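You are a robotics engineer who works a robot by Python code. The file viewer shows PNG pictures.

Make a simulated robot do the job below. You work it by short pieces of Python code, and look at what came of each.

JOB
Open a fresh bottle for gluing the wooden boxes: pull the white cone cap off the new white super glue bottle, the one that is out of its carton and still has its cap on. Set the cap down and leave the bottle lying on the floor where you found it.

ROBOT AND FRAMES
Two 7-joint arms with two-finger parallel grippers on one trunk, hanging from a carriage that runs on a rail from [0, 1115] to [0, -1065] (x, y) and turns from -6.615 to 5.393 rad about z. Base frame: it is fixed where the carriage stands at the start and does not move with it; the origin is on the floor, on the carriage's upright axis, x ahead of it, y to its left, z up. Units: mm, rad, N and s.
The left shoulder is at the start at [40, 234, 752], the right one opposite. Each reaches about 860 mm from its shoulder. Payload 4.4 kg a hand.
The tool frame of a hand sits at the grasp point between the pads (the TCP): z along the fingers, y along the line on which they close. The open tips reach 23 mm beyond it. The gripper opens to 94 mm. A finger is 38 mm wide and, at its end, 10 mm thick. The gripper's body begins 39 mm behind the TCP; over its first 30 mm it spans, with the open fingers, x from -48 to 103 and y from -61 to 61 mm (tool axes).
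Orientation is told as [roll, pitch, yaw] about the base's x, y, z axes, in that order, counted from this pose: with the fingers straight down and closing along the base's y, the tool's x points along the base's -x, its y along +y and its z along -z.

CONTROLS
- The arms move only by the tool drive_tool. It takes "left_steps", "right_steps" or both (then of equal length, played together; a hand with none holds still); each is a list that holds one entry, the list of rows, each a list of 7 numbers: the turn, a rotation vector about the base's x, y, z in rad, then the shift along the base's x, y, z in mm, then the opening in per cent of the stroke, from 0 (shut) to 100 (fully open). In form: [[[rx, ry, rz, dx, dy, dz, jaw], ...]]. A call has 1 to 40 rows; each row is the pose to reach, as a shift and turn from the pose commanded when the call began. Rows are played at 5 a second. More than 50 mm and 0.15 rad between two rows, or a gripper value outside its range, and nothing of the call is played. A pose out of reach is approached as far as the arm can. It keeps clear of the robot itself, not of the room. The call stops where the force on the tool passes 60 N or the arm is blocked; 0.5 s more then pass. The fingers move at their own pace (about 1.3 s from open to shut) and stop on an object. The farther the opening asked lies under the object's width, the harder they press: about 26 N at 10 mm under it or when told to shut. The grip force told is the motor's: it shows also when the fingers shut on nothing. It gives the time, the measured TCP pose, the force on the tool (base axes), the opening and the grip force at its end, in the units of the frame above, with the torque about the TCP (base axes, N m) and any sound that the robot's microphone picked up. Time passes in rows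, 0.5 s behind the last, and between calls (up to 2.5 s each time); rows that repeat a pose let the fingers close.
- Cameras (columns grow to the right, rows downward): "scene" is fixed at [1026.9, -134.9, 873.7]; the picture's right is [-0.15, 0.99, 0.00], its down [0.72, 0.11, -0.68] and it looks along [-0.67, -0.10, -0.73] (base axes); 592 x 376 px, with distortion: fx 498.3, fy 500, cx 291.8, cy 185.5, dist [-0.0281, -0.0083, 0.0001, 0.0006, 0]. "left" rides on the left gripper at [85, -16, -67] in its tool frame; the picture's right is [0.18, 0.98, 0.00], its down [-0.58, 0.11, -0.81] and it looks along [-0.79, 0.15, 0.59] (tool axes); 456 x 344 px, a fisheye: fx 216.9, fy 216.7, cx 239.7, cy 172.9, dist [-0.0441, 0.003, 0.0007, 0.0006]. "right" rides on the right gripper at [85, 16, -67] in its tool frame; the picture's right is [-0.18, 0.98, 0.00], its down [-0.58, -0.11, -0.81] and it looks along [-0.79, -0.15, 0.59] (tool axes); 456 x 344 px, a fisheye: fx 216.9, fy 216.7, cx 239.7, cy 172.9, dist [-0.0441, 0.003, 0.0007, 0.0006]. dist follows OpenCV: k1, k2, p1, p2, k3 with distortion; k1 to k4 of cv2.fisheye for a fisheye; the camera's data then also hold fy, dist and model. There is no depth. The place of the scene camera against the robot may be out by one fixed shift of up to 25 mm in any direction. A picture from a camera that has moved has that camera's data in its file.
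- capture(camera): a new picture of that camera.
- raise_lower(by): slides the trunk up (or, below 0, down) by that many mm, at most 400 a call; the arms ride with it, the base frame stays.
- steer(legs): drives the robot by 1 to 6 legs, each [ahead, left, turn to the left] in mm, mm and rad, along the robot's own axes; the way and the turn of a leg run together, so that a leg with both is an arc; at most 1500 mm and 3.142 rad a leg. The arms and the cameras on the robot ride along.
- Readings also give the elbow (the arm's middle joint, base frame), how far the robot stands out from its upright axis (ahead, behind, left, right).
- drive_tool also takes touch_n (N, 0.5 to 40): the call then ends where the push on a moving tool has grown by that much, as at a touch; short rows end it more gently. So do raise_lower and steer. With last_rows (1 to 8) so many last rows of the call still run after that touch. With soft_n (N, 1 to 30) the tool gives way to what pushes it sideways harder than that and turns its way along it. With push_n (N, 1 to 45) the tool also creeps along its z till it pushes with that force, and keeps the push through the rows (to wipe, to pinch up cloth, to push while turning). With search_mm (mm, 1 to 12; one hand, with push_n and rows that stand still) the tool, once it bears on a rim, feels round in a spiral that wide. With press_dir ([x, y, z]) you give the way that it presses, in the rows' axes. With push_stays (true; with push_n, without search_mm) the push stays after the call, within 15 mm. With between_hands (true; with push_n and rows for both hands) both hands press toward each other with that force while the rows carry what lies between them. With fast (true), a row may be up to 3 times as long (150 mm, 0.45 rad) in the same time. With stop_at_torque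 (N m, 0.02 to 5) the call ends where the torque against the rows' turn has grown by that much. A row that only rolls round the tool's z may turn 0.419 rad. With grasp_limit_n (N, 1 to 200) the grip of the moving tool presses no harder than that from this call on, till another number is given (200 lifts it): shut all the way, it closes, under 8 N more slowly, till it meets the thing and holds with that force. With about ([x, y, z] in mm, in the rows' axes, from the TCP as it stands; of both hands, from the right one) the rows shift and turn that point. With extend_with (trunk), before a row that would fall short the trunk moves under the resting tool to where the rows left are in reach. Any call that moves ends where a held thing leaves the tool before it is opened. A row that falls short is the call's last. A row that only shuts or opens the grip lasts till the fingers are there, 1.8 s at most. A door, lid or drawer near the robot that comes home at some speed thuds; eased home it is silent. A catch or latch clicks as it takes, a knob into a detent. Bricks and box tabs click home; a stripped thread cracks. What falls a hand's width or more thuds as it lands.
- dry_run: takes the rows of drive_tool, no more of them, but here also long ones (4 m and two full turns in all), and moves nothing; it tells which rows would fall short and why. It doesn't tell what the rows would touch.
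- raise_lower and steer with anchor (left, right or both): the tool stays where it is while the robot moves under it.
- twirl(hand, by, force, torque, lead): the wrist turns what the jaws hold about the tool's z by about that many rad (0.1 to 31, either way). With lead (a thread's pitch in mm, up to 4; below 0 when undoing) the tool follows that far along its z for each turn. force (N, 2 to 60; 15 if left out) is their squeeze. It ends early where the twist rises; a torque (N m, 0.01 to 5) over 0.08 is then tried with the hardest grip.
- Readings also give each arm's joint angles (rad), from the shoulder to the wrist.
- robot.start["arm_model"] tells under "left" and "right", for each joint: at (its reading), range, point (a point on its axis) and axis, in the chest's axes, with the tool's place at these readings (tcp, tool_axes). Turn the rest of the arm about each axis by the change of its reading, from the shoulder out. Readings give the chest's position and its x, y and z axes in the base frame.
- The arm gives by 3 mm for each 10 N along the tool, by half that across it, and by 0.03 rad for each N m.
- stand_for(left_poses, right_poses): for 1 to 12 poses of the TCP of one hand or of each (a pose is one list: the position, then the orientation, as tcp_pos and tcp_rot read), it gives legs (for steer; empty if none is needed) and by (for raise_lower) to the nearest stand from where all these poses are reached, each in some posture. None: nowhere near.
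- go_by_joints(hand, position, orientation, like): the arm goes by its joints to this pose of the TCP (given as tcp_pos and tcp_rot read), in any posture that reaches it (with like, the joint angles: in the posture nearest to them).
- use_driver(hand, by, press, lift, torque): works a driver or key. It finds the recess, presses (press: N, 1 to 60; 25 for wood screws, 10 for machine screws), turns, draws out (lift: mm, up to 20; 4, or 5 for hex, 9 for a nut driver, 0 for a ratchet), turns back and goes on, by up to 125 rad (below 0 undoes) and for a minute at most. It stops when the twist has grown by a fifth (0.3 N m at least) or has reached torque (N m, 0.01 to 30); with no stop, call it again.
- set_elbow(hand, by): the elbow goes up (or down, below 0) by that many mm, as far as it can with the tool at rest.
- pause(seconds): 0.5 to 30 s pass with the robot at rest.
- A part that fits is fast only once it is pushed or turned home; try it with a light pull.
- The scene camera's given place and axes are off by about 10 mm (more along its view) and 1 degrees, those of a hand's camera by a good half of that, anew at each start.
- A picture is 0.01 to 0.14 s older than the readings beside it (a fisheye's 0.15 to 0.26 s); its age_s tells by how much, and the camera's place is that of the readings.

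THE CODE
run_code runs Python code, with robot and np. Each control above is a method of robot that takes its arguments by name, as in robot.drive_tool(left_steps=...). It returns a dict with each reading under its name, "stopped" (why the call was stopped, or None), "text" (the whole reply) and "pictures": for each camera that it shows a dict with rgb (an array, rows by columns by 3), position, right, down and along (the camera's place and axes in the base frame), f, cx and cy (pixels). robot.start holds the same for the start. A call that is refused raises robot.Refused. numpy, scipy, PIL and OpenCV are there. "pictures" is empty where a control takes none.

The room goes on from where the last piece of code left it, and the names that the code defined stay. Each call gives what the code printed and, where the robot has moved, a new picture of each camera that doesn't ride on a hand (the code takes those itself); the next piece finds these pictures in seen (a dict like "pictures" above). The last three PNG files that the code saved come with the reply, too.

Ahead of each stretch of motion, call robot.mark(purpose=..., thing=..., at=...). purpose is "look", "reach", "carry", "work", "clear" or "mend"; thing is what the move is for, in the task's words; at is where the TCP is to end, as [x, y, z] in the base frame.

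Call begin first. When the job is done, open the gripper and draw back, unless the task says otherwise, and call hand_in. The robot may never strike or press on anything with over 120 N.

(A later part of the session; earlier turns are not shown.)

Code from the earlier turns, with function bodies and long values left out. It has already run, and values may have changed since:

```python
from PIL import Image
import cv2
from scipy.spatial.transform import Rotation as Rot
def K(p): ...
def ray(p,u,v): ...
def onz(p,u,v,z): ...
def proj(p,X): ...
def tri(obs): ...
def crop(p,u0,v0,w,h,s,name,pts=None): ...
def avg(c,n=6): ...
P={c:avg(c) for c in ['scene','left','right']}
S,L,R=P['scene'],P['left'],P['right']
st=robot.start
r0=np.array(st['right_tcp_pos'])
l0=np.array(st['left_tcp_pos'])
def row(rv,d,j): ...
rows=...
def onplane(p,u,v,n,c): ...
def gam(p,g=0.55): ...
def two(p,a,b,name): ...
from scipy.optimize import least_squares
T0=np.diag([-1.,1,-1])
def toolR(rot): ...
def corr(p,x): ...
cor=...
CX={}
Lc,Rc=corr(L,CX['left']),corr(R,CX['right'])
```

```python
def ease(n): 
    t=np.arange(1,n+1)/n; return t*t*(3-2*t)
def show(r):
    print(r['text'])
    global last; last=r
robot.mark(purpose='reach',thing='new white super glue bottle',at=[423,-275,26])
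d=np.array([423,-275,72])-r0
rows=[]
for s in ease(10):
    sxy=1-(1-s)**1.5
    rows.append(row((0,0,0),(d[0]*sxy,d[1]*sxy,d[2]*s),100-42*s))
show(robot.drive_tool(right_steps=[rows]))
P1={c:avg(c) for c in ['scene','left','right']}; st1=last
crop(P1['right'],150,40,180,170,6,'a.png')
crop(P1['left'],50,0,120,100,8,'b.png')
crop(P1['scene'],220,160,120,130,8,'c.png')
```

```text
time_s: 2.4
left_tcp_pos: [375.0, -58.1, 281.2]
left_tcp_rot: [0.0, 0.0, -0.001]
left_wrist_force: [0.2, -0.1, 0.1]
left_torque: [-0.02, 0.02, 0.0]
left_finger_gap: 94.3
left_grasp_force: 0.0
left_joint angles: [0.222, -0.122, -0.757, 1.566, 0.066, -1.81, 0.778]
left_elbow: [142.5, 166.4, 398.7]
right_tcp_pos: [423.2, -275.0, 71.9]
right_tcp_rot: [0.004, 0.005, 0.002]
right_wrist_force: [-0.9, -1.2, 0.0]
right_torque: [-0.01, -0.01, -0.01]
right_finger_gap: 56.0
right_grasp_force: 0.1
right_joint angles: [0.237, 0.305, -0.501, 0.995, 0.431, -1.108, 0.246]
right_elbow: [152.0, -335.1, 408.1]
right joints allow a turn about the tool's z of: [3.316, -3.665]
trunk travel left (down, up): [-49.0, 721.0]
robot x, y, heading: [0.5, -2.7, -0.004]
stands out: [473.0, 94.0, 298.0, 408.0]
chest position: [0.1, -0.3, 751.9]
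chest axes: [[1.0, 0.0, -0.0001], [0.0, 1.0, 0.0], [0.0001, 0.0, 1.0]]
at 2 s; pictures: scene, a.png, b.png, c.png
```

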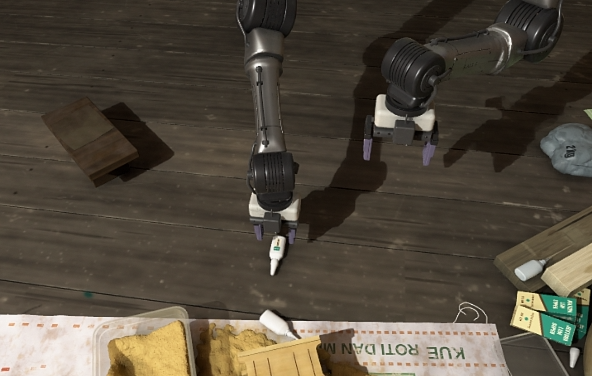

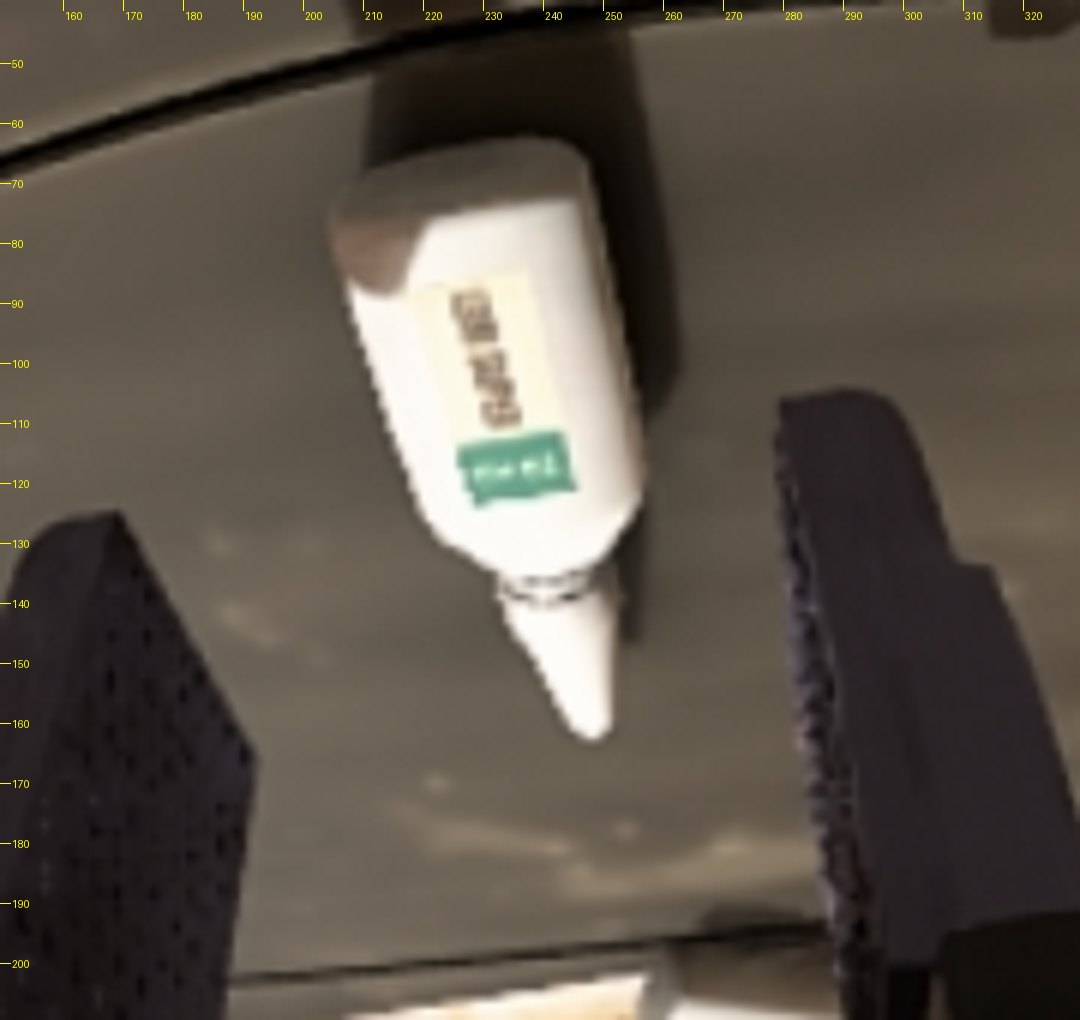

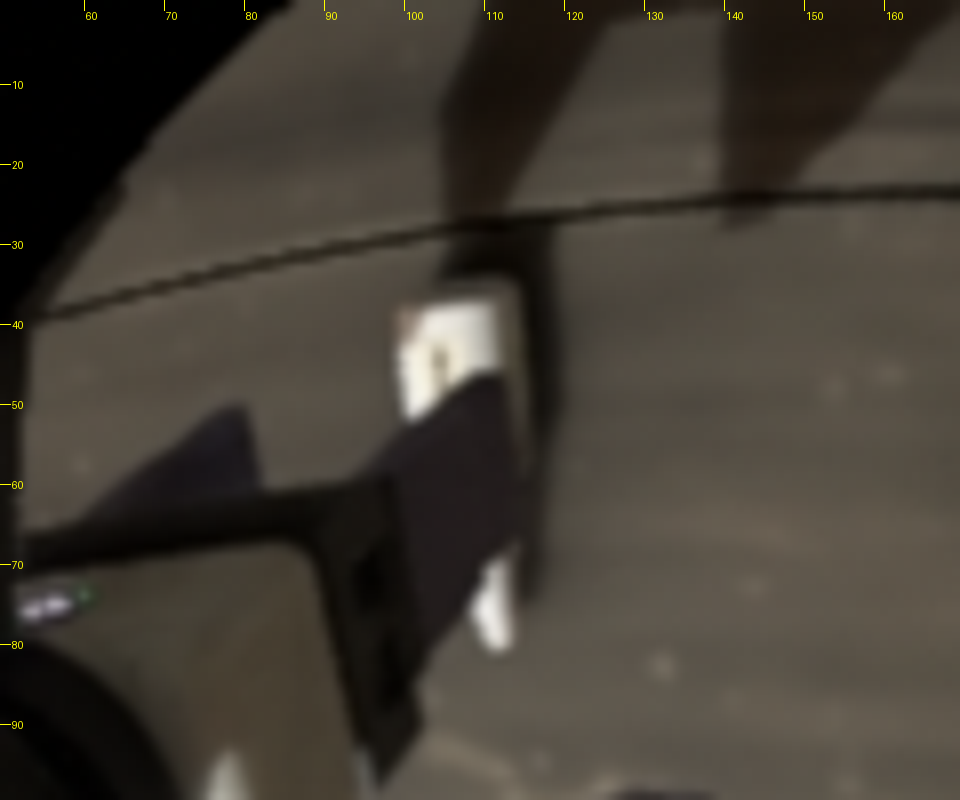

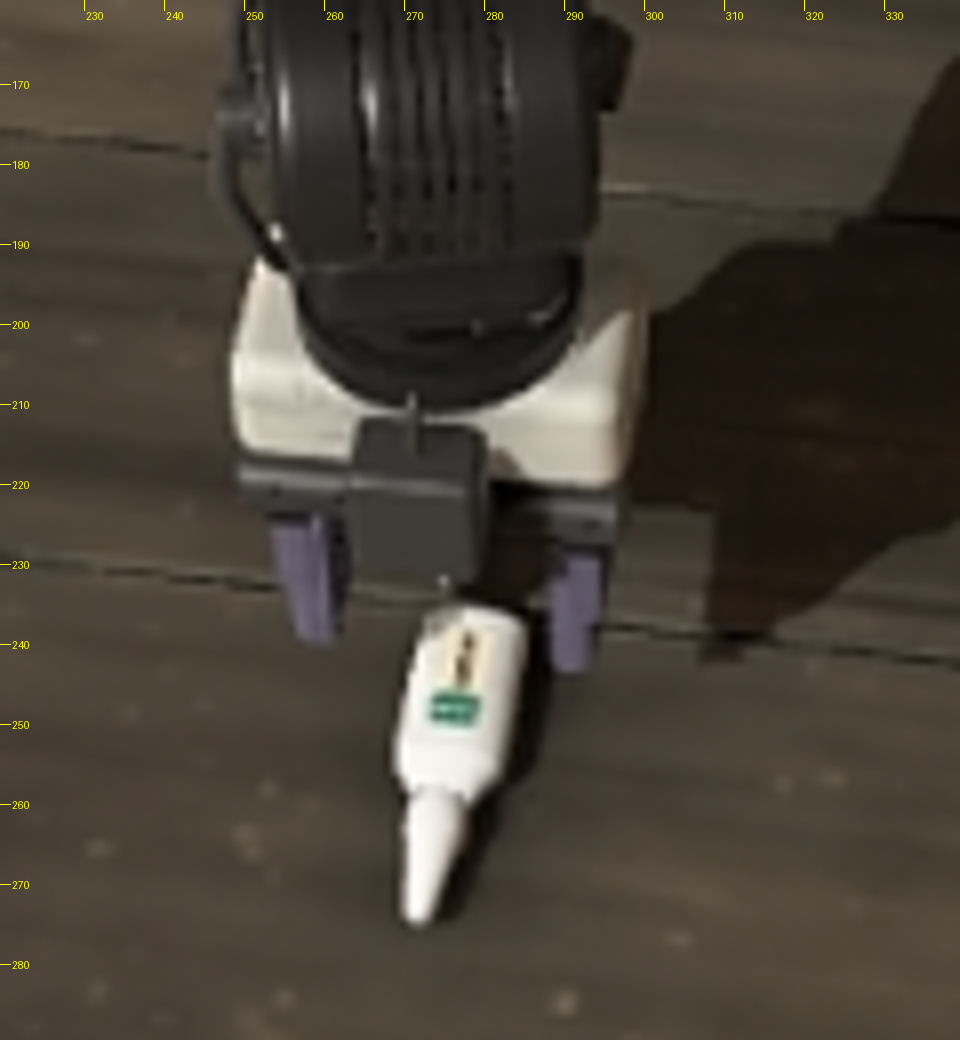

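```python
R1=corr(P1['right'],CX['right'])
Rt=toolR(st1['right_tcp_rot']); t=np.array(st1['right_tcp_pos'])
print(proj(R1,[t+Rt@np.array(a) for a in [(19,-28,23),(-19,-28,23),(19,28,23)]]))
print('green',tri([(R1,235.6,117.5),(Rc,348.5,94.9),(Lc,106,55)]))
print('tip',tri([(R1,248,160.3),(Lc,112,80)]))
print('base',tri([(R1,226.5,69.6),(Rc,348.3,74.7),(Lc,106.8,36.5)]))
for n,uv in [('tip',(248,160.3)),('base',(226.5,69.6)),('l1',(207.3,88)),('l2',(218,120)),('r1',(249.5,78)),('r2',(257,115)),('capl',(232.7,138)),('capr',(252,135))]: print(n,onz(R1,*uv,10))
print('rings',onz(R1,240.5,136.5,17),onz(R1,241,139.7,18))
crop(P1['right'],215,115,50,55,18,'a.png')
```

```text
[[172.21 122.19]
 [195.64 165.32]
 [280.33 104.48]]
green (array([ 437.23, -274.55,   16.9 ]), [np.float64(2.430244160031728), np.float64(1.128153109612463), np.float64(2.7021653011624847)])
tip (array([ 502.15, -277.72,    2.94]), [np.float64(2.3325693901814226), np.float64(2.332569390181303)])
base (array([ 403.32, -274.33,    7.03]), [np.float64(2.140205104245227), np.float64(1.0447623689347716), np.float64(3.043368210960497)])
tip [ 490.62 -275.03   10.  ]
base [ 399.55 -273.98   10.  ]
l1 [ 410.45 -289.41   10.  ]
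l2 [ 439.5  -289.46   10.  ]
r1 [ 408.48 -260.99   10.  ]
r2 [ 440.29 -260.48   10.  ]
capl [ 460.31 -282.69   10.  ]
capr [ 459.91 -267.01   10.  ]
rings [ 453.12 -275.1    17.  ] [ 455.58 -275.18   18.  ]
at 2 s; pictures: a.png
```

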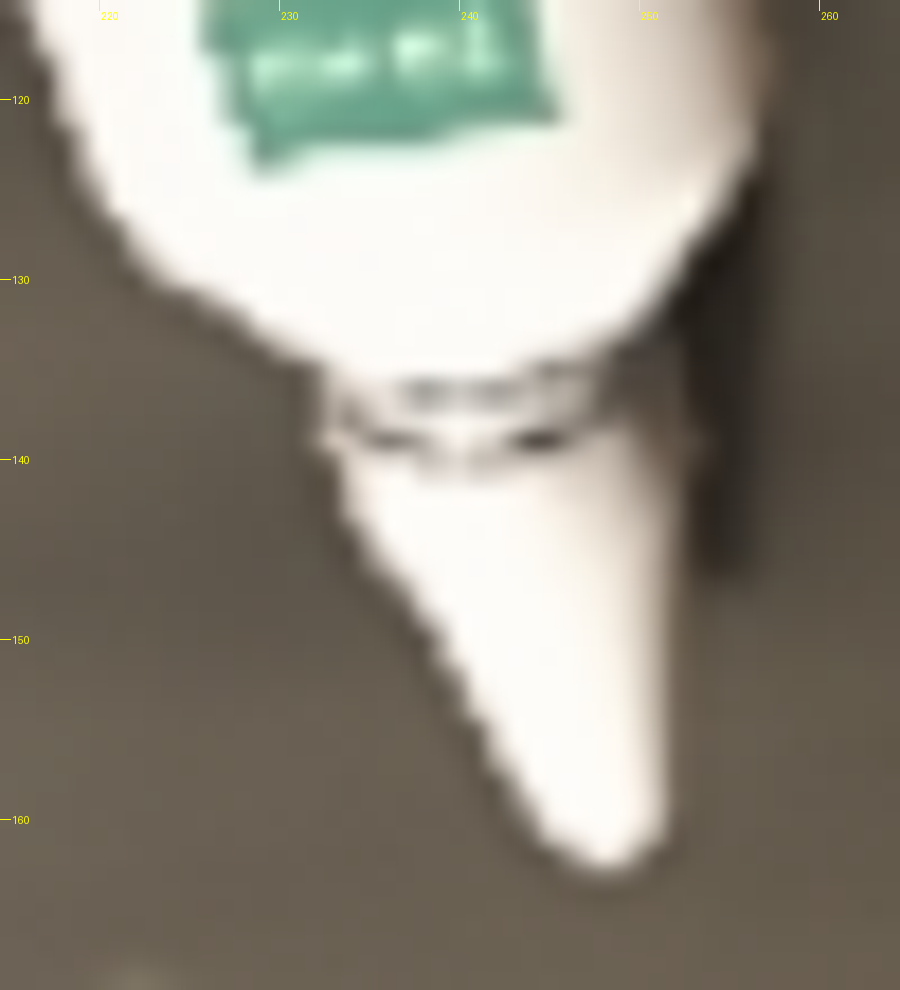

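```python
def ortho(p,x0=330,x1=620,y0=-420,y1=-100,s=2,z=0):
    xs=np.arange(x0,x1,1/s); ys=np.arange(y0,y1,1/s)
    XX,YY=np.meshgrid(xs,ys,indexing='ij')
    uv=proj(p,np.stack([XX.ravel(),YY.ravel(),np.full(XX.size,z)],1)).astype(np.float32)
    return cv2.remap(p['rgb'],uv[:,0].reshape(XX.shape),uv[:,1].reshape(XX.shape),cv2.INTER_CUBIC)
ims=[ortho(p) for p in (S,Lc,Rc,R1)]
def nrm(a):
    g=a.astype(float).mean(2); m=np.median(g[100:400,200:400]); return np.clip((g/m-0.6)*300,0,255).astype(np.uint8)
ims=[nrm(a) for a in ims]
Image.fromarray(np.vstack([np.hstack(ims[:2]),np.hstack(ims[2:])])).save('a.png')
```

```text
at 2 s; pictures: a.png
```

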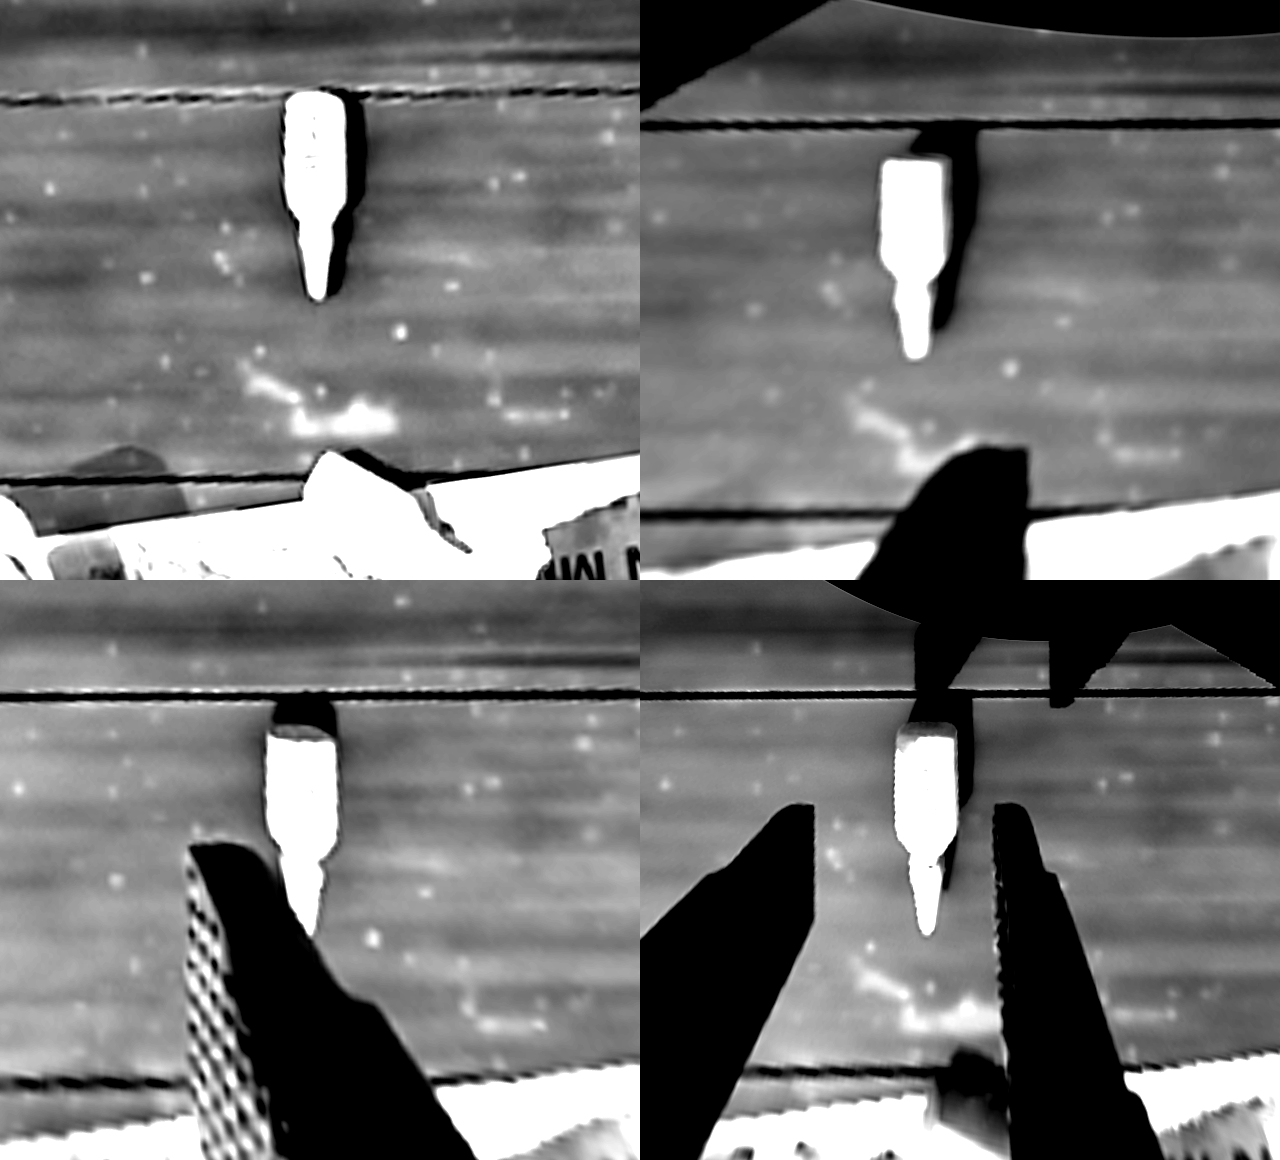

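```python
views=[('scene',S,S),('left',L,Lc),('right',R,Rc),('right',P1['right'],R1)]
off=[(0,0),(640,0),(0,580),(640,580)]
sp=[[(50,188),(659,217),(18,789),(665,785)],
[(146,278),(754,310),(116,880),None],
[(400,332),(1009,368),(373,938),None],
[(519,176),(1132,211),(495,776),(1131,771)],
[(494,184),(1107,218),(469,784),(1106,779)],
[(452,286),(1063,322),(425,890),None],
[(260,351),(869,385),None,(870,947)],
[(320,391),(928,428),None,(930,987)],
[(608,137),(1222,171),(584,743),(1214,740)],
[(142,49),(755,76),(112,649),(755,648)],
[(495,400),(1104,438),(469,1008),None],
[(220,258),(829,290),None,(833,854)],
[(554,53),(1168,86),(528,652),None],
[(165,361),(772,394),(134,966),None]]
obs=[];G0=[]
for i,s_ in enumerate(sp):
    g=[]
    for k,q in enumerate(s_):
        if q is None: continue
        X=np.array([330+(q[1]-off[k][1])/2,-420+(q[0]-off[k][0])/2,0]); g.append(X[:2])
        obs.append((i,k,proj(views[k][2],X)[0]))
    G0.append(g[1])
fing=[('left',L,st,'left',94.3,[((1,-1),(138.3,99.3)),((-1,-1),(146.8,146)),((1,1),(319.8,123)),((-1,1),(295.7,163.5))]),
('right',R,st,'right',94.1,[((1,-1),(140.3,131.3)),((-1,-1),(167,169.3)),((1,1),(316.5,102.7)),((-1,1),(312.7,151.5))]),
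('right',P1['right'],st1,'right',56,[((1,-1),(169,124.5)),((-1,-1),(192.5,165.5)),((1,1),(279.5,105.7))]),
('scene',P1['scene'],st1,'right',56,[((-1,-1),(261.3,240.2)),((-1,1),(288.3,243.6))]),
('left',P1['left'],st1,'right',56,[((1,-1),(80.2,49.7))]),
('scene',S,st,'left',94.3,[((-1,-1),(369.3,159.8)),((-1,1),(422.8,164.8))]),
('scene',S,st,'right',94.1,[((-1,-1),(177,136.7)),((-1,1),(222,140.8))])]
idx={'scene':0,'left':1,'right':2}
def res(x,verbose=False):
    c=x[:18].reshape(3,6); fg=x[18:21]; dg=x[21]; G=x[22:].reshape(-1,2); r=[]
    cams=[corr(v[1],c[idx[v[0]]]) for v in views]
    for i,k,uv in obs: r+=list((proj(cams[k],[*G[i],0])[0]-uv)/0.5)
    if verbose: print(np.array(r)*.5)
    for cam,p,s_,h,gap,pts in fing:
        if gap==56: gap=gap+dg
        q=corr(p,c[idx[cam]]); Rt=toolR(s_[h+'_tcp_rot']); t=np.array(s_[h+'_tcp_pos'])
        for (a,b),uv in pts:
            e=proj(q,t+Rt@np.array([a*(19+fg[0]),b*(gap/2+fg[1]),23+fg[2]]))[0]-uv; r+=list(e/0.7)
            if verbose: print(cam,h,e)
    r+=list(c[0,:3]/15)+list(c[0,3:]/0.02)+list(c[1:,:3].ravel()/5)+list(c[1:,3:].ravel()/0.01)+list(fg/0.7)+[dg/0.7]
    return np.array(r)
s=least_squares(res,np.r_[np.zeros(6),CX['left'],CX['right'],np.zeros(4),np.ravel(G0)],loss='soft_l1',x_scale='jac')
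res(s.x,True)
for k in idx: CX[k]=s.x[idx[k]*6:idx[k]*6+6]; print(k,CX[k][:3],np.degrees(CX[k][3:]))
print(s.x[18:22])
Sc,Lc,Rc,R1=corr(S,CX['scene']),corr(L,CX['left']),corr(R,CX['right']),corr(P1['right'],CX['right'])
print('green',tri([(R1,235.6,117.5),(Rc,348.5,94.9),(Lc,106,55),(Sc,276.3,248)]))
print('tip',tri([(R1,248,160.3),(Lc,112,80),(Sc,271.6,274)]))
print('base',tri([(R1,226.5,69.6),(Rc,348.3,74.7),(Lc,106.8,36.5)]))
print('cap rim top',tri([(R1,241,140),(Sc,274,258)]))
```

```text
[ 0.    0.4  -0.03  0.22  0.32 -0.1  -0.32 -0.03  0.01  0.11 -0.13 -0.02
  0.05 -0.05 -0.14  0.08  0.05  0.03  0.08 -0.14  0.55 -0.55  0.61 -1.14
 -0.04 -0.05 -0.45  0.49  0.52 -0.52  0.46 -0.88  0.09 -0.03 -0.43  0.48
 -0.06  0.06 -0.05 -0.14  0.13  0.12 -0.12 -0.22 -0.46 -0.04  0.25  0.11
 -0.11 -0.23 -0.28 -0.26  0.24  0.41 -0.21  0.44 -0.32  0.69 -0.38 -0.14
  0.85 -0.28 -0.09  0.38  0.03  0.47 -0.32 -0.07  0.09 -0.31 -0.2  -0.02
  0.04  0.15  0.2  -0.13  0.26  0.02  0.14 -0.1  -0.15  0.14 -0.02 -0.11
  0.19 -0.26 -0.35  0.39 -0.13  0.06 -0.29  0.26  0.31 -0.31]
left left [ 0.37 -0.46]
left left [-0.27  0.91]
left left [-0.37 -0.1 ]
left left [0.03 0.25]
right right [-0.75  0.44]
right right [-1.21  0.25]
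right right [-0.62  0.34]
right right [-0.41 -0.12]
right right [ 1.37 -0.81]
right right [ 0.65 -0.67]
right right [ 0.92 -0.26]
scene right [-0.04  0.  ]
scene right [ 0.63 -0.32]
left right [1.39 0.42]
scene left [-0.54  0.22]
scene left [0.42 0.46]
scene right [-0.79 -0.27]
scene right [ 0.29 -0.04]
scene [ -8.18  10.32 -16.99] [ 0.33 -0.31  0.59]
left [6.78 2.54 4.75] [0.14 0.06 0.35]
right [ 7.19 -1.3   3.56] [-0.05 -0.18  0.25]
[-0.82  0.72 -2.39  0.5 ]
green (array([ 433.91, -274.67,   19.27]), [np.float64(0.12791835722449468), np.float64(0.47668907443680647), np.float64(0.37338700924868234), np.float64(0.18215832013983366)])
tip (array([ 493.05, -274.88,    9.93]), [np.float64(0.4077491756527343), np.float64(0.3804293231021976), np.float64(0.2496393740352222)])
base (array([ 400.4 , -274.45,    9.06]), [np.float64(0.6875277337314784), np.float64(0.33437897654795334), np.float64(0.45249993791771237)])
cap rim top (array([ 458.3 , -275.36,   17.44]), [np.float64(0.06659036212654654), np.float64(0.06659036212670076)])
at 2 s; pictures: none, as the robot has not moved
```

```python
robot.mark(purpose='reach',thing='new white super glue bottle',at=[422,-274.7,24.5])
d=np.array([-1.2,0.3,-47.5])
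rows=[row((0,0,0),d*s,58-8*s) for s in (0.2,0.45,0.7,0.88,0.97,1)]
show(robot.drive_tool(right_steps=[rows],touch_n=6))
if last['stopped'] is None:
    show(robot.drive_tool(right_steps=[[row((0,0,0),(0,0,0),0)]],grasp_limit_n=16))
P2={c:avg(c) for c in ['scene','left','right']}; st2=last
crop(P2['right'],150,70,180,170,6,'a.png')
crop(P2['scene'],220,180,120,130,8,'c.png')
```

```text
time_s: 4.9
left_tcp_pos: [375.1, -58.0, 281.2]
left_tcp_rot: [0.0, 0.0, -0.001]
left_wrist_force: [0.3, 0.2, 0.5]
left_torque: [0.02, -0.01, 0.02]
left_finger_gap: 94.3
left_grasp_force: 0.0
left_joint angles: [0.222, -0.122, -0.757, 1.566, 0.066, -1.81, 0.778]
left_elbow: [142.5, 166.4, 398.7]
right_tcp_pos: [420.3, -274.2, 24.2]
right_tcp_rot: [-0.001, -0.003, 0.0]
right_wrist_force: [1.1, -0.1, 0.5]
right_torque: [0.01, 0.02, 0.0]
right_finger_gap: 48.9
right_grasp_force: 0.0
right_joint angles: [0.325, 0.213, -0.508, 0.661, 0.433, -0.901, 0.161]
right_elbow: [182.5, -299.5, 411.7]
right joints allow a turn about the tool's z of: [3.316, -3.491]
trunk travel left (down, up): [-49.0, 721.0]
robot x, y, heading: [0.5, -2.7, -0.004]
stands out: [471.0, 94.0, 298.0, 370.0]
chest position: [0.1, -0.2, 751.9]
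chest axes: [[1.0, 0.0, 0.0], [0.0, 1.0, 0.0], [0.0, 0.0, 1.0]]
time_s: 6.2
left_tcp_pos: [375.2, -58.0, 281.2]
left_tcp_rot: [0.0, 0.0, -0.001]
left_wrist_force: [0.3, -0.5, -0.3]
left_mean force: [0.04, 0.17, 0.23]
left_torque: [0.01, 0.03, 0.0]
left_finger_gap: 94.3
left_grasp_force: 0.1
left_joint angles: [0.222, -0.122, -0.757, 1.566, 0.066, -1.81, 0.778]
left_elbow: [142.5, 166.4, 398.7]
right_tcp_pos: [420.4, -274.2, 24.1]
right_tcp_rot: [-0.001, -0.003, 0.0]
right_wrist_force: [0.5, 0.2, -0.8]
right_mean force: [0.38, 0.05, -0.04]
right_torque: [0.01, 0.01, 0.0]
right_finger_gap: 27.7
right_grasp_force: 14.4
right_joint angles: [0.325, 0.213, -0.508, 0.66, 0.433, -0.901, 0.161]
right_elbow: [182.5, -299.5, 411.7]
right joints allow a turn about the tool's z of: [3.316, -3.491]
trunk travel left (down, up): [-49.0, 721.0]
robot x, y, heading: [0.5, -2.7, -0.004]
stands out: [471.0, 94.0, 298.0, 370.0]
chest position: [0.2, -0.2, 751.9]
chest axes: [[1.0, 0.0, 0.0], [0.0, 1.0, 0.0], [0.0, 0.0, 1.0]]
at 6 s; pictures: scene, a.png, c.png
```

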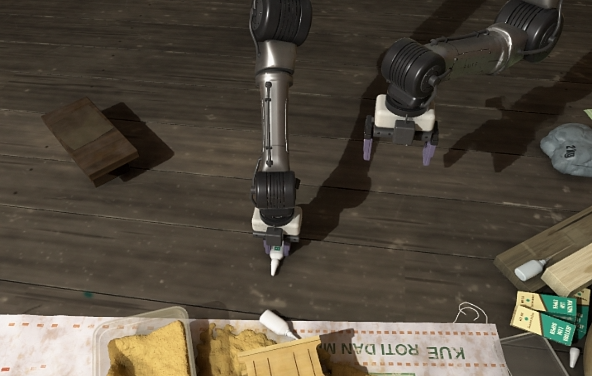

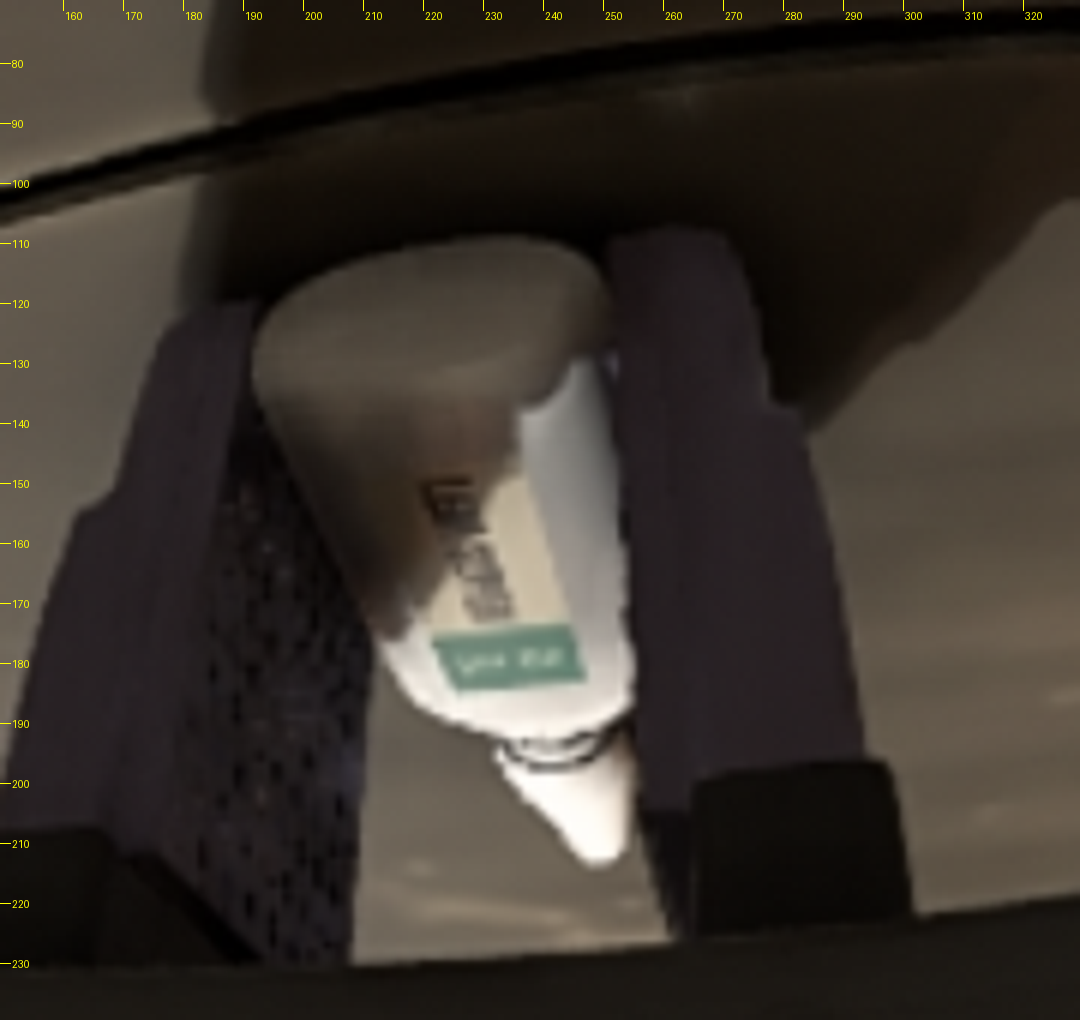

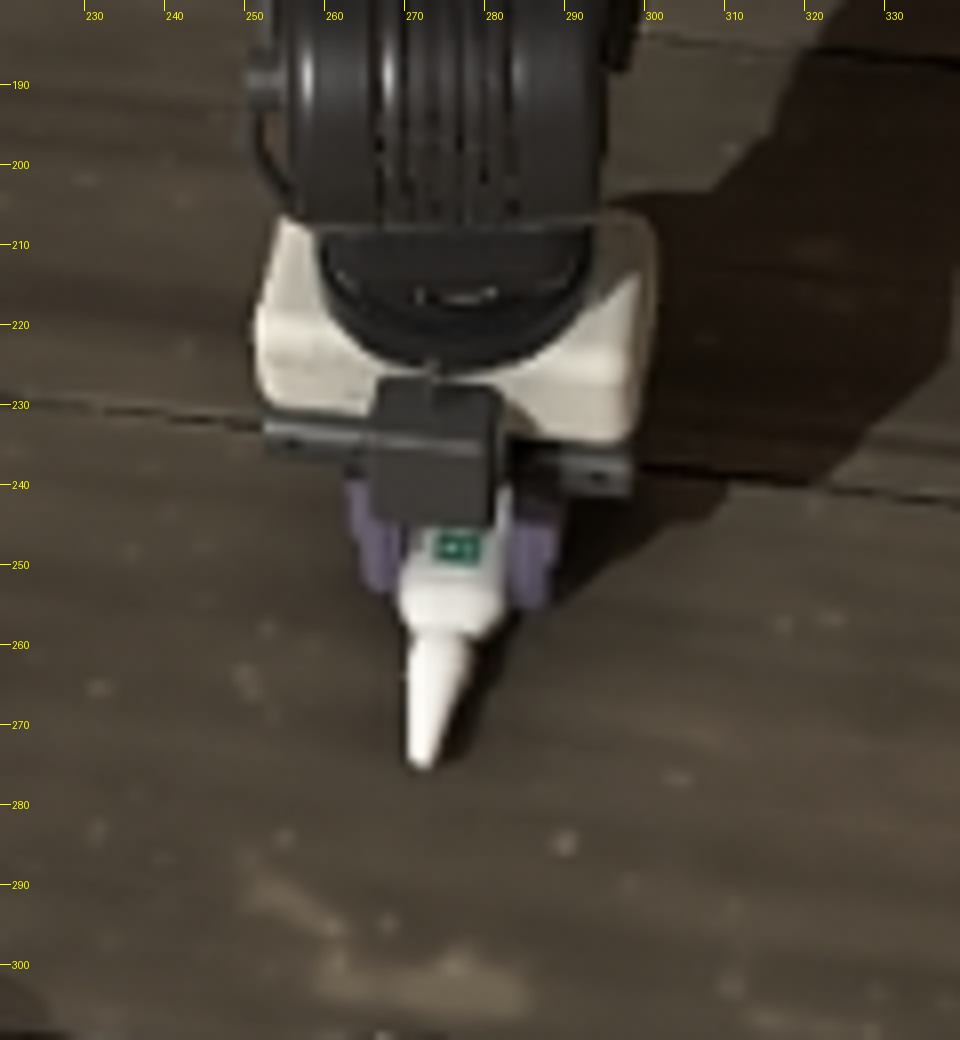

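```python
rg=np.array([422,-274.7,24.5])   # commanded grasp pose
rm=np.array([375,-130,165.]); lm=np.array([389.6,-130,274.])
n=15; rr=[];ll=[]
sm=lambda t:(lambda u:u*u*(3-2*u))(np.clip(t,0,1))
for i in range(1,n+1):
    t=i/n; sz=sm(t/0.92); s2=sm((t-0.13)/0.87); s3=sm((t-0.3)/0.7)
    d=rm-rg
    rr.append(row((0,-np.pi/2*s2,0),(d[0]*s2,d[1]*s2,d[2]*sz),0))
    ll.append(row((0,0,0),(lm-l0)*s3,100-60*s3))
print(np.abs(np.diff(np.array(rr)[:,1])).max())
n=20; rr=[];ll=[]
for i in range(1,n+1):
    t=i/n; sz=sm(t/0.85); s2=sm((t-0.13)/0.87); s3=sm((t-0.3)/0.7)
    d=rm-rg
    rr.append(row((0,-np.pi/2*s2,0),(d[0]*s2,d[1]*s2,d[2]*sz),0))
    ll.append(row((0,0,0),(lm-l0)*s3,100-60*s3))
print(np.abs(np.diff(np.array(rr)[:,1])).max())
dr=robot.dry_run(left_steps=[ll],right_steps=[rr])['text']; print(dr)
if 'every row is in reach' in dr:
    robot.mark(purpose='carry',thing='new white super glue bottle',at=[375,-130,165])
    show(robot.drive_tool(left_steps=[ll],right_steps=[rr]))
    P3={c:avg(c) for c in ['scene','left','right']}; st3=last
    crop(P3['right'],150,70,180,170,6,'a.png')
    crop(P3['left'],130,20,180,170,6,'b.png')
    crop(P3['scene'],290,110,120,120,8,'c.png')
```

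```text
0.18019525815208304
0.1351928264884149
every row is in reach
time_s: 11.7
left_tcp_pos: [389.3, -131.2, 274.6]
left_tcp_rot: [0.0, 0.002, -0.001]
left_wrist_force: [0.1, -0.7, 0.0]
left_torque: [0.0, 0.03, -0.02]
left_finger_gap: 37.8
left_grasp_force: 0.1
left_joint angles: [0.433, -0.183, -0.986, 1.299, 0.264, -1.688, 1.005]
left_elbow: [205.8, 140.1, 429.5]
right_tcp_pos: [372.3, -130.7, 166.4]
right_tcp_rot: [2.625, -1.568, -2.627]
right_wrist_force: [-0.5, 1.0, 0.0]
right_torque: [0.02, -0.01, 0.03]
right_finger_gap: 27.7
right_grasp_force: 13.9
right_joint angles: [-0.265, -0.185, -0.023, 1.169, -0.037, 0.665, -0.155]
right_elbow: [-25.5, -165.4, 386.2]
left joints allow a turn about the tool's z of: [4.538, 0.0]
right joints allow a turn about the tool's z of: [3.665, 0.0]
trunk travel left (down, up): [-49.0, 721.0]
robot x, y, heading: [0.5, -2.7, -0.004]
stands out: [443.0, 98.0, 301.0, 301.0]
chest position: [-1.0, -0.2, 751.3]
chest axes: [[1.0, 0.0, -0.0001], [0.0, 1.0, -0.0001], [0.0001, 0.0001, 1.0]]
at 12 s; pictures: scene, a.png, b.png, c.png
```

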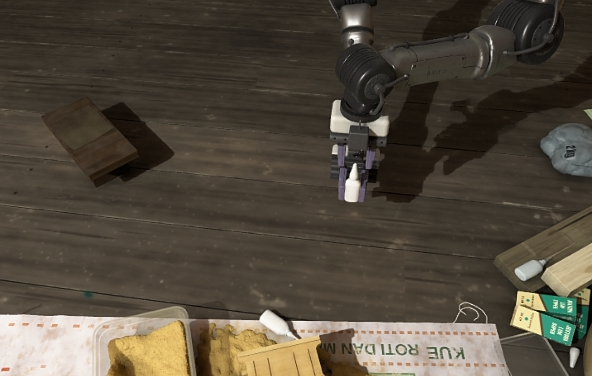

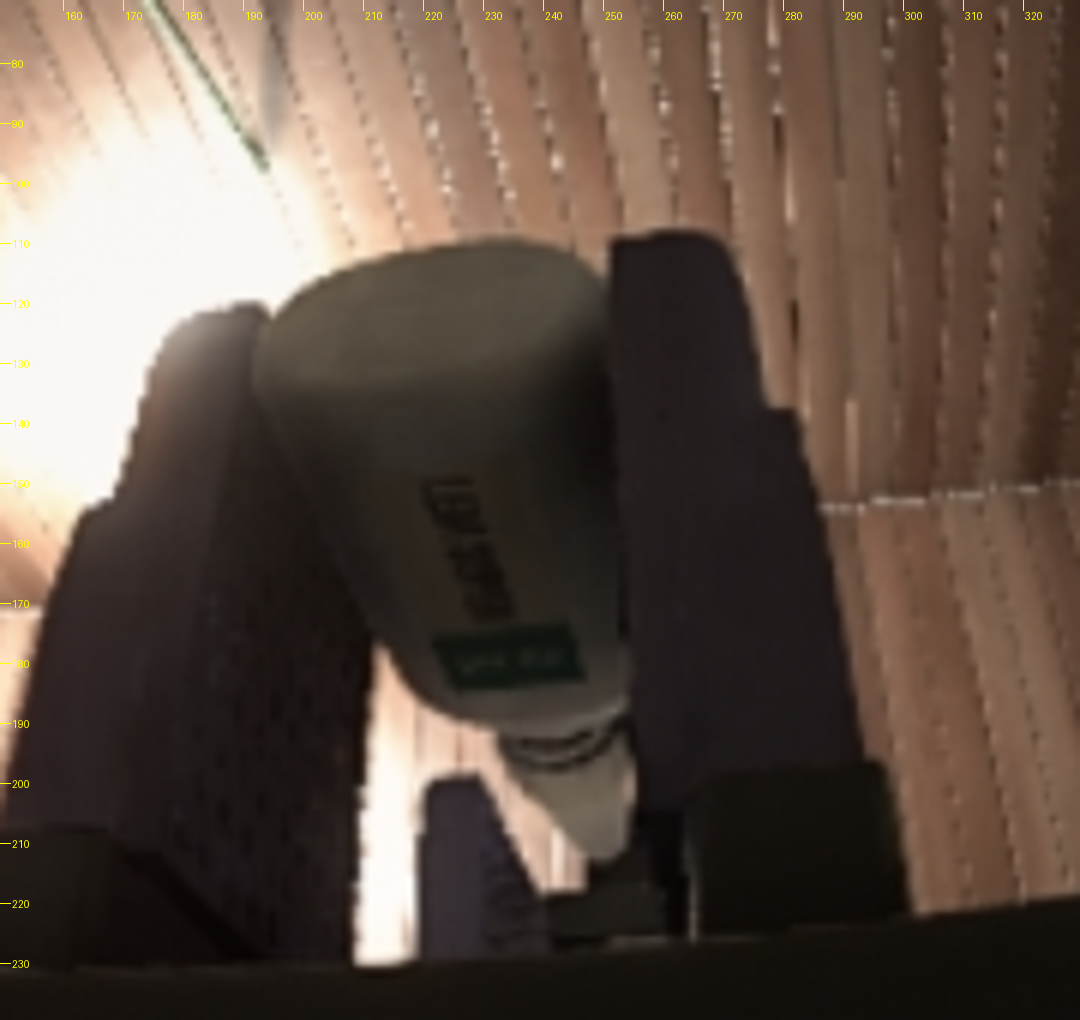

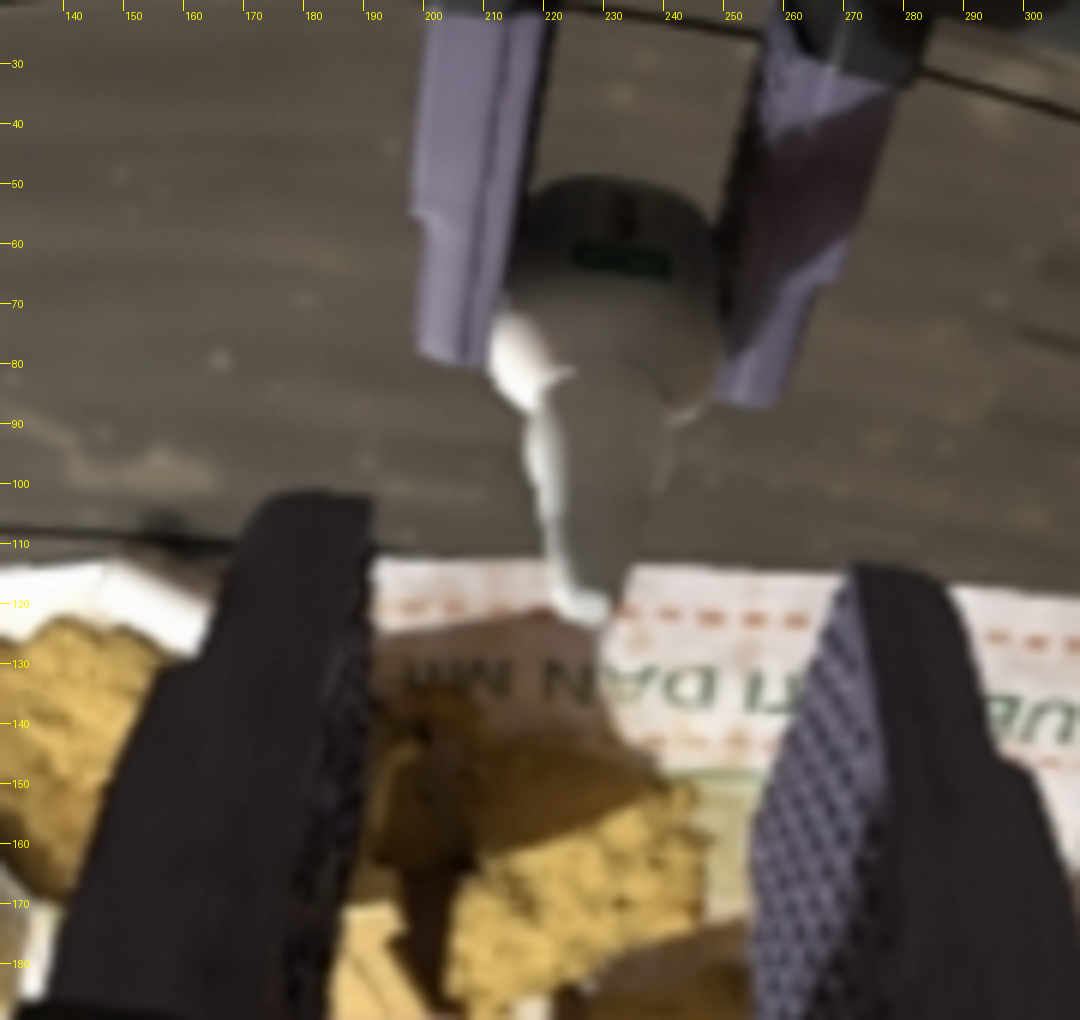

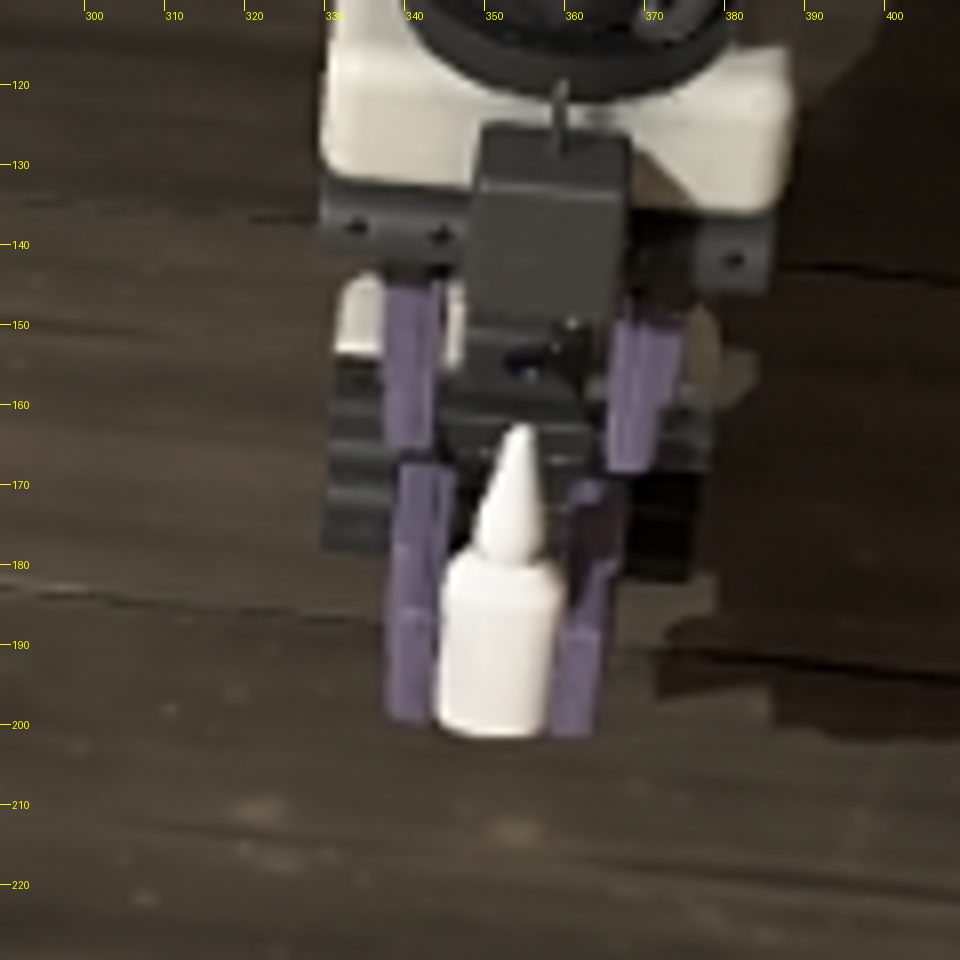

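```python
S3,L3,R3=[corr(P3[c],CX[c]) for c in ['scene','left','right']]
print(P3['right']['position'],P3['left']['position'])
print('tip',tri([(S3,354.6,164),(L3,227.3,118.5),(R3,249,210.5)]))
print('green',tri([(L3,233,62.5),(R3,234.3,179)]))
R2=corr(P2['right'],CX['right'])
print('rim',tri([(R1,241,140),(Sc,274,258),(R2,242,198)]), onz(R2,242,198,17.3),onz(R2,241.5,195.7,16.5),onz(R2,241.5,193.8,16.5))
print('rim now',onplane(R3,242,198,np.array([1.,0,0]),387-7.8), onplane(S3,352.8,179.3,np.array([1.,0,0]),387+7.8))
t=np.array(st3['left_tcp_pos'])
print(onplane(L3,191.7,102.3,np.array([1.,0,0]),t[0]-19)-t,onplane(L3,271,113.3,np.array([1.,0,0]),t[0]-19)-t,onplane(S3,365.7,168.4,np.array([1.,0,0]),t[0]+19)-t,onplane(R3,229.3,198.5,np.array([1.,0,0]),t[0]+19)-t)
print(robot.dry_run(left_steps=[[row((0,0,0),(-2,0.5,-z),35) for z in (15,30,48)]])['text'])
print(robot.dry_run(left_steps=[[row((0,0,0),(-2,0.5,10),35),row((0,0,0),np.array([350,0,260])-lm,35),row((0,0,0),np.array([330,20,24])-lm,35)]])['text'])
q=dict(P3['left']); q['rgb']=np.clip((q['rgb'].astype(float)-50)*4,0,255).astype(np.uint8)
pts=[proj(L3,[387+7.8*np.cos(a),-130.7+7.8*np.sin(a),204.5])[0] for a in np.linspace(0,6.28,24)]
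crop(q,195,45,70,85,12,'a.png',pts)
```

```text
[ 307.  -114.2   81.6] [ 304.1 -147.5  340.8]
tip (array([ 387.67, -130.82,  241.89]), [np.float64(0.8261286126804177), np.float64(1.1597531714138511), np.float64(0.3505583320442919)])
green (array([ 378.16, -130.45,  181.83]), [np.float64(0.8985799526225122), np.float64(0.8985799526225496)])
rim (array([ 458.92, -274.3 ,   18.65]), [np.float64(1.594633647731867), np.float64(0.9556010275290348), np.float64(2.1798590453707325)]) [ 463.49 -273.13   17.3 ] [ 461.76 -273.14   16.5 ] [ 459.32 -272.69   16.5 ]
rim now [ 379.2  -129.56  205.45] [ 394.8  -130.26  209.24]
[-19.   -20.37 -21.02] [-19.    19.17 -20.55] [ 19.    21.2  -20.75] [ 19.   -19.36 -19.59]
every row is in reach
every row is in reach
at 12 s; pictures: scene, a.png
```

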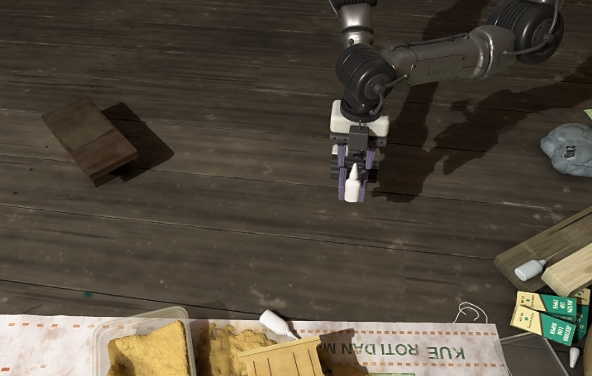

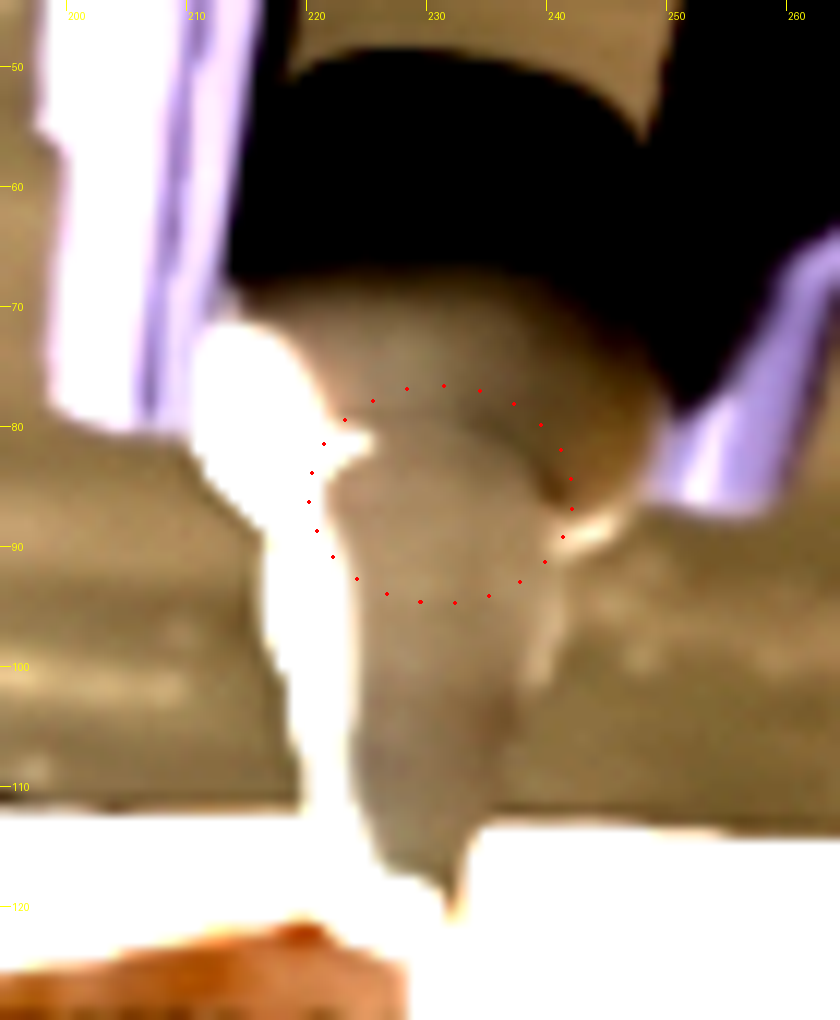

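```python
robot.mark(purpose='reach',thing='white cone cap',at=[387.5,-131,229.5])
d=np.array([-1.5,0,-44.7]); lc=lm+d
show(robot.drive_tool(left_steps=[[row((0,0,0),d*s,40-10*s) for s in ease(6)]]))
P4={c:avg(c) for c in ['scene','left','right']}; st4=last
crop(gam(P4['right']),200,150,80,80,12,'a.png')
crop(gam(P4['left'],.8),170,70,120,130,8,'b.png')
crop(P4['scene'],320,140,70,70,12,'c.png')
```

```text
time_s: 13.6
left_tcp_pos: [387.4, -129.9, 229.2]
left_tcp_rot: [0.002, 0.002, -0.001]
left_wrist_force: [0.0, -0.1, 1.2]
left_torque: [-0.03, 0.0, 0.0]
left_finger_gap: 27.7
left_grasp_force: 0.1
left_joint angles: [0.433, -0.187, -1.028, 1.162, 0.278, -1.55, 1.009]
left_elbow: [207.3, 138.1, 425.4]
right_tcp_pos: [374.3, -130.6, 165.5]
right_tcp_rot: [2.573, -1.569, -2.576]
right_wrist_force: [-0.1, 0.1, -0.2]
right_torque: [-0.04, 0.0, 0.0]
right_finger_gap: 27.7
right_grasp_force: 14.6
right_joint angles: [-0.262, -0.183, -0.023, 1.166, -0.037, 0.665, -0.154]
right_elbow: [-23.0, -163.3, 386.0]
left joints allow a turn about the tool's z of: [4.538, 0.0]
trunk travel left (down, up): [-49.0, 721.0]
robot x, y, heading: [0.5, -2.7, -0.004]
stands out: [441.0, 96.0, 301.0, 301.0]
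chest position: [-0.8, 0.0, 751.7]
chest axes: [[1.0, 0.0, 0.0001], [0.0, 1.0, 0.0001], [-0.0001, -0.0001, 1.0]]
at 14 s; pictures: scene, a.png, b.png, c.png
```

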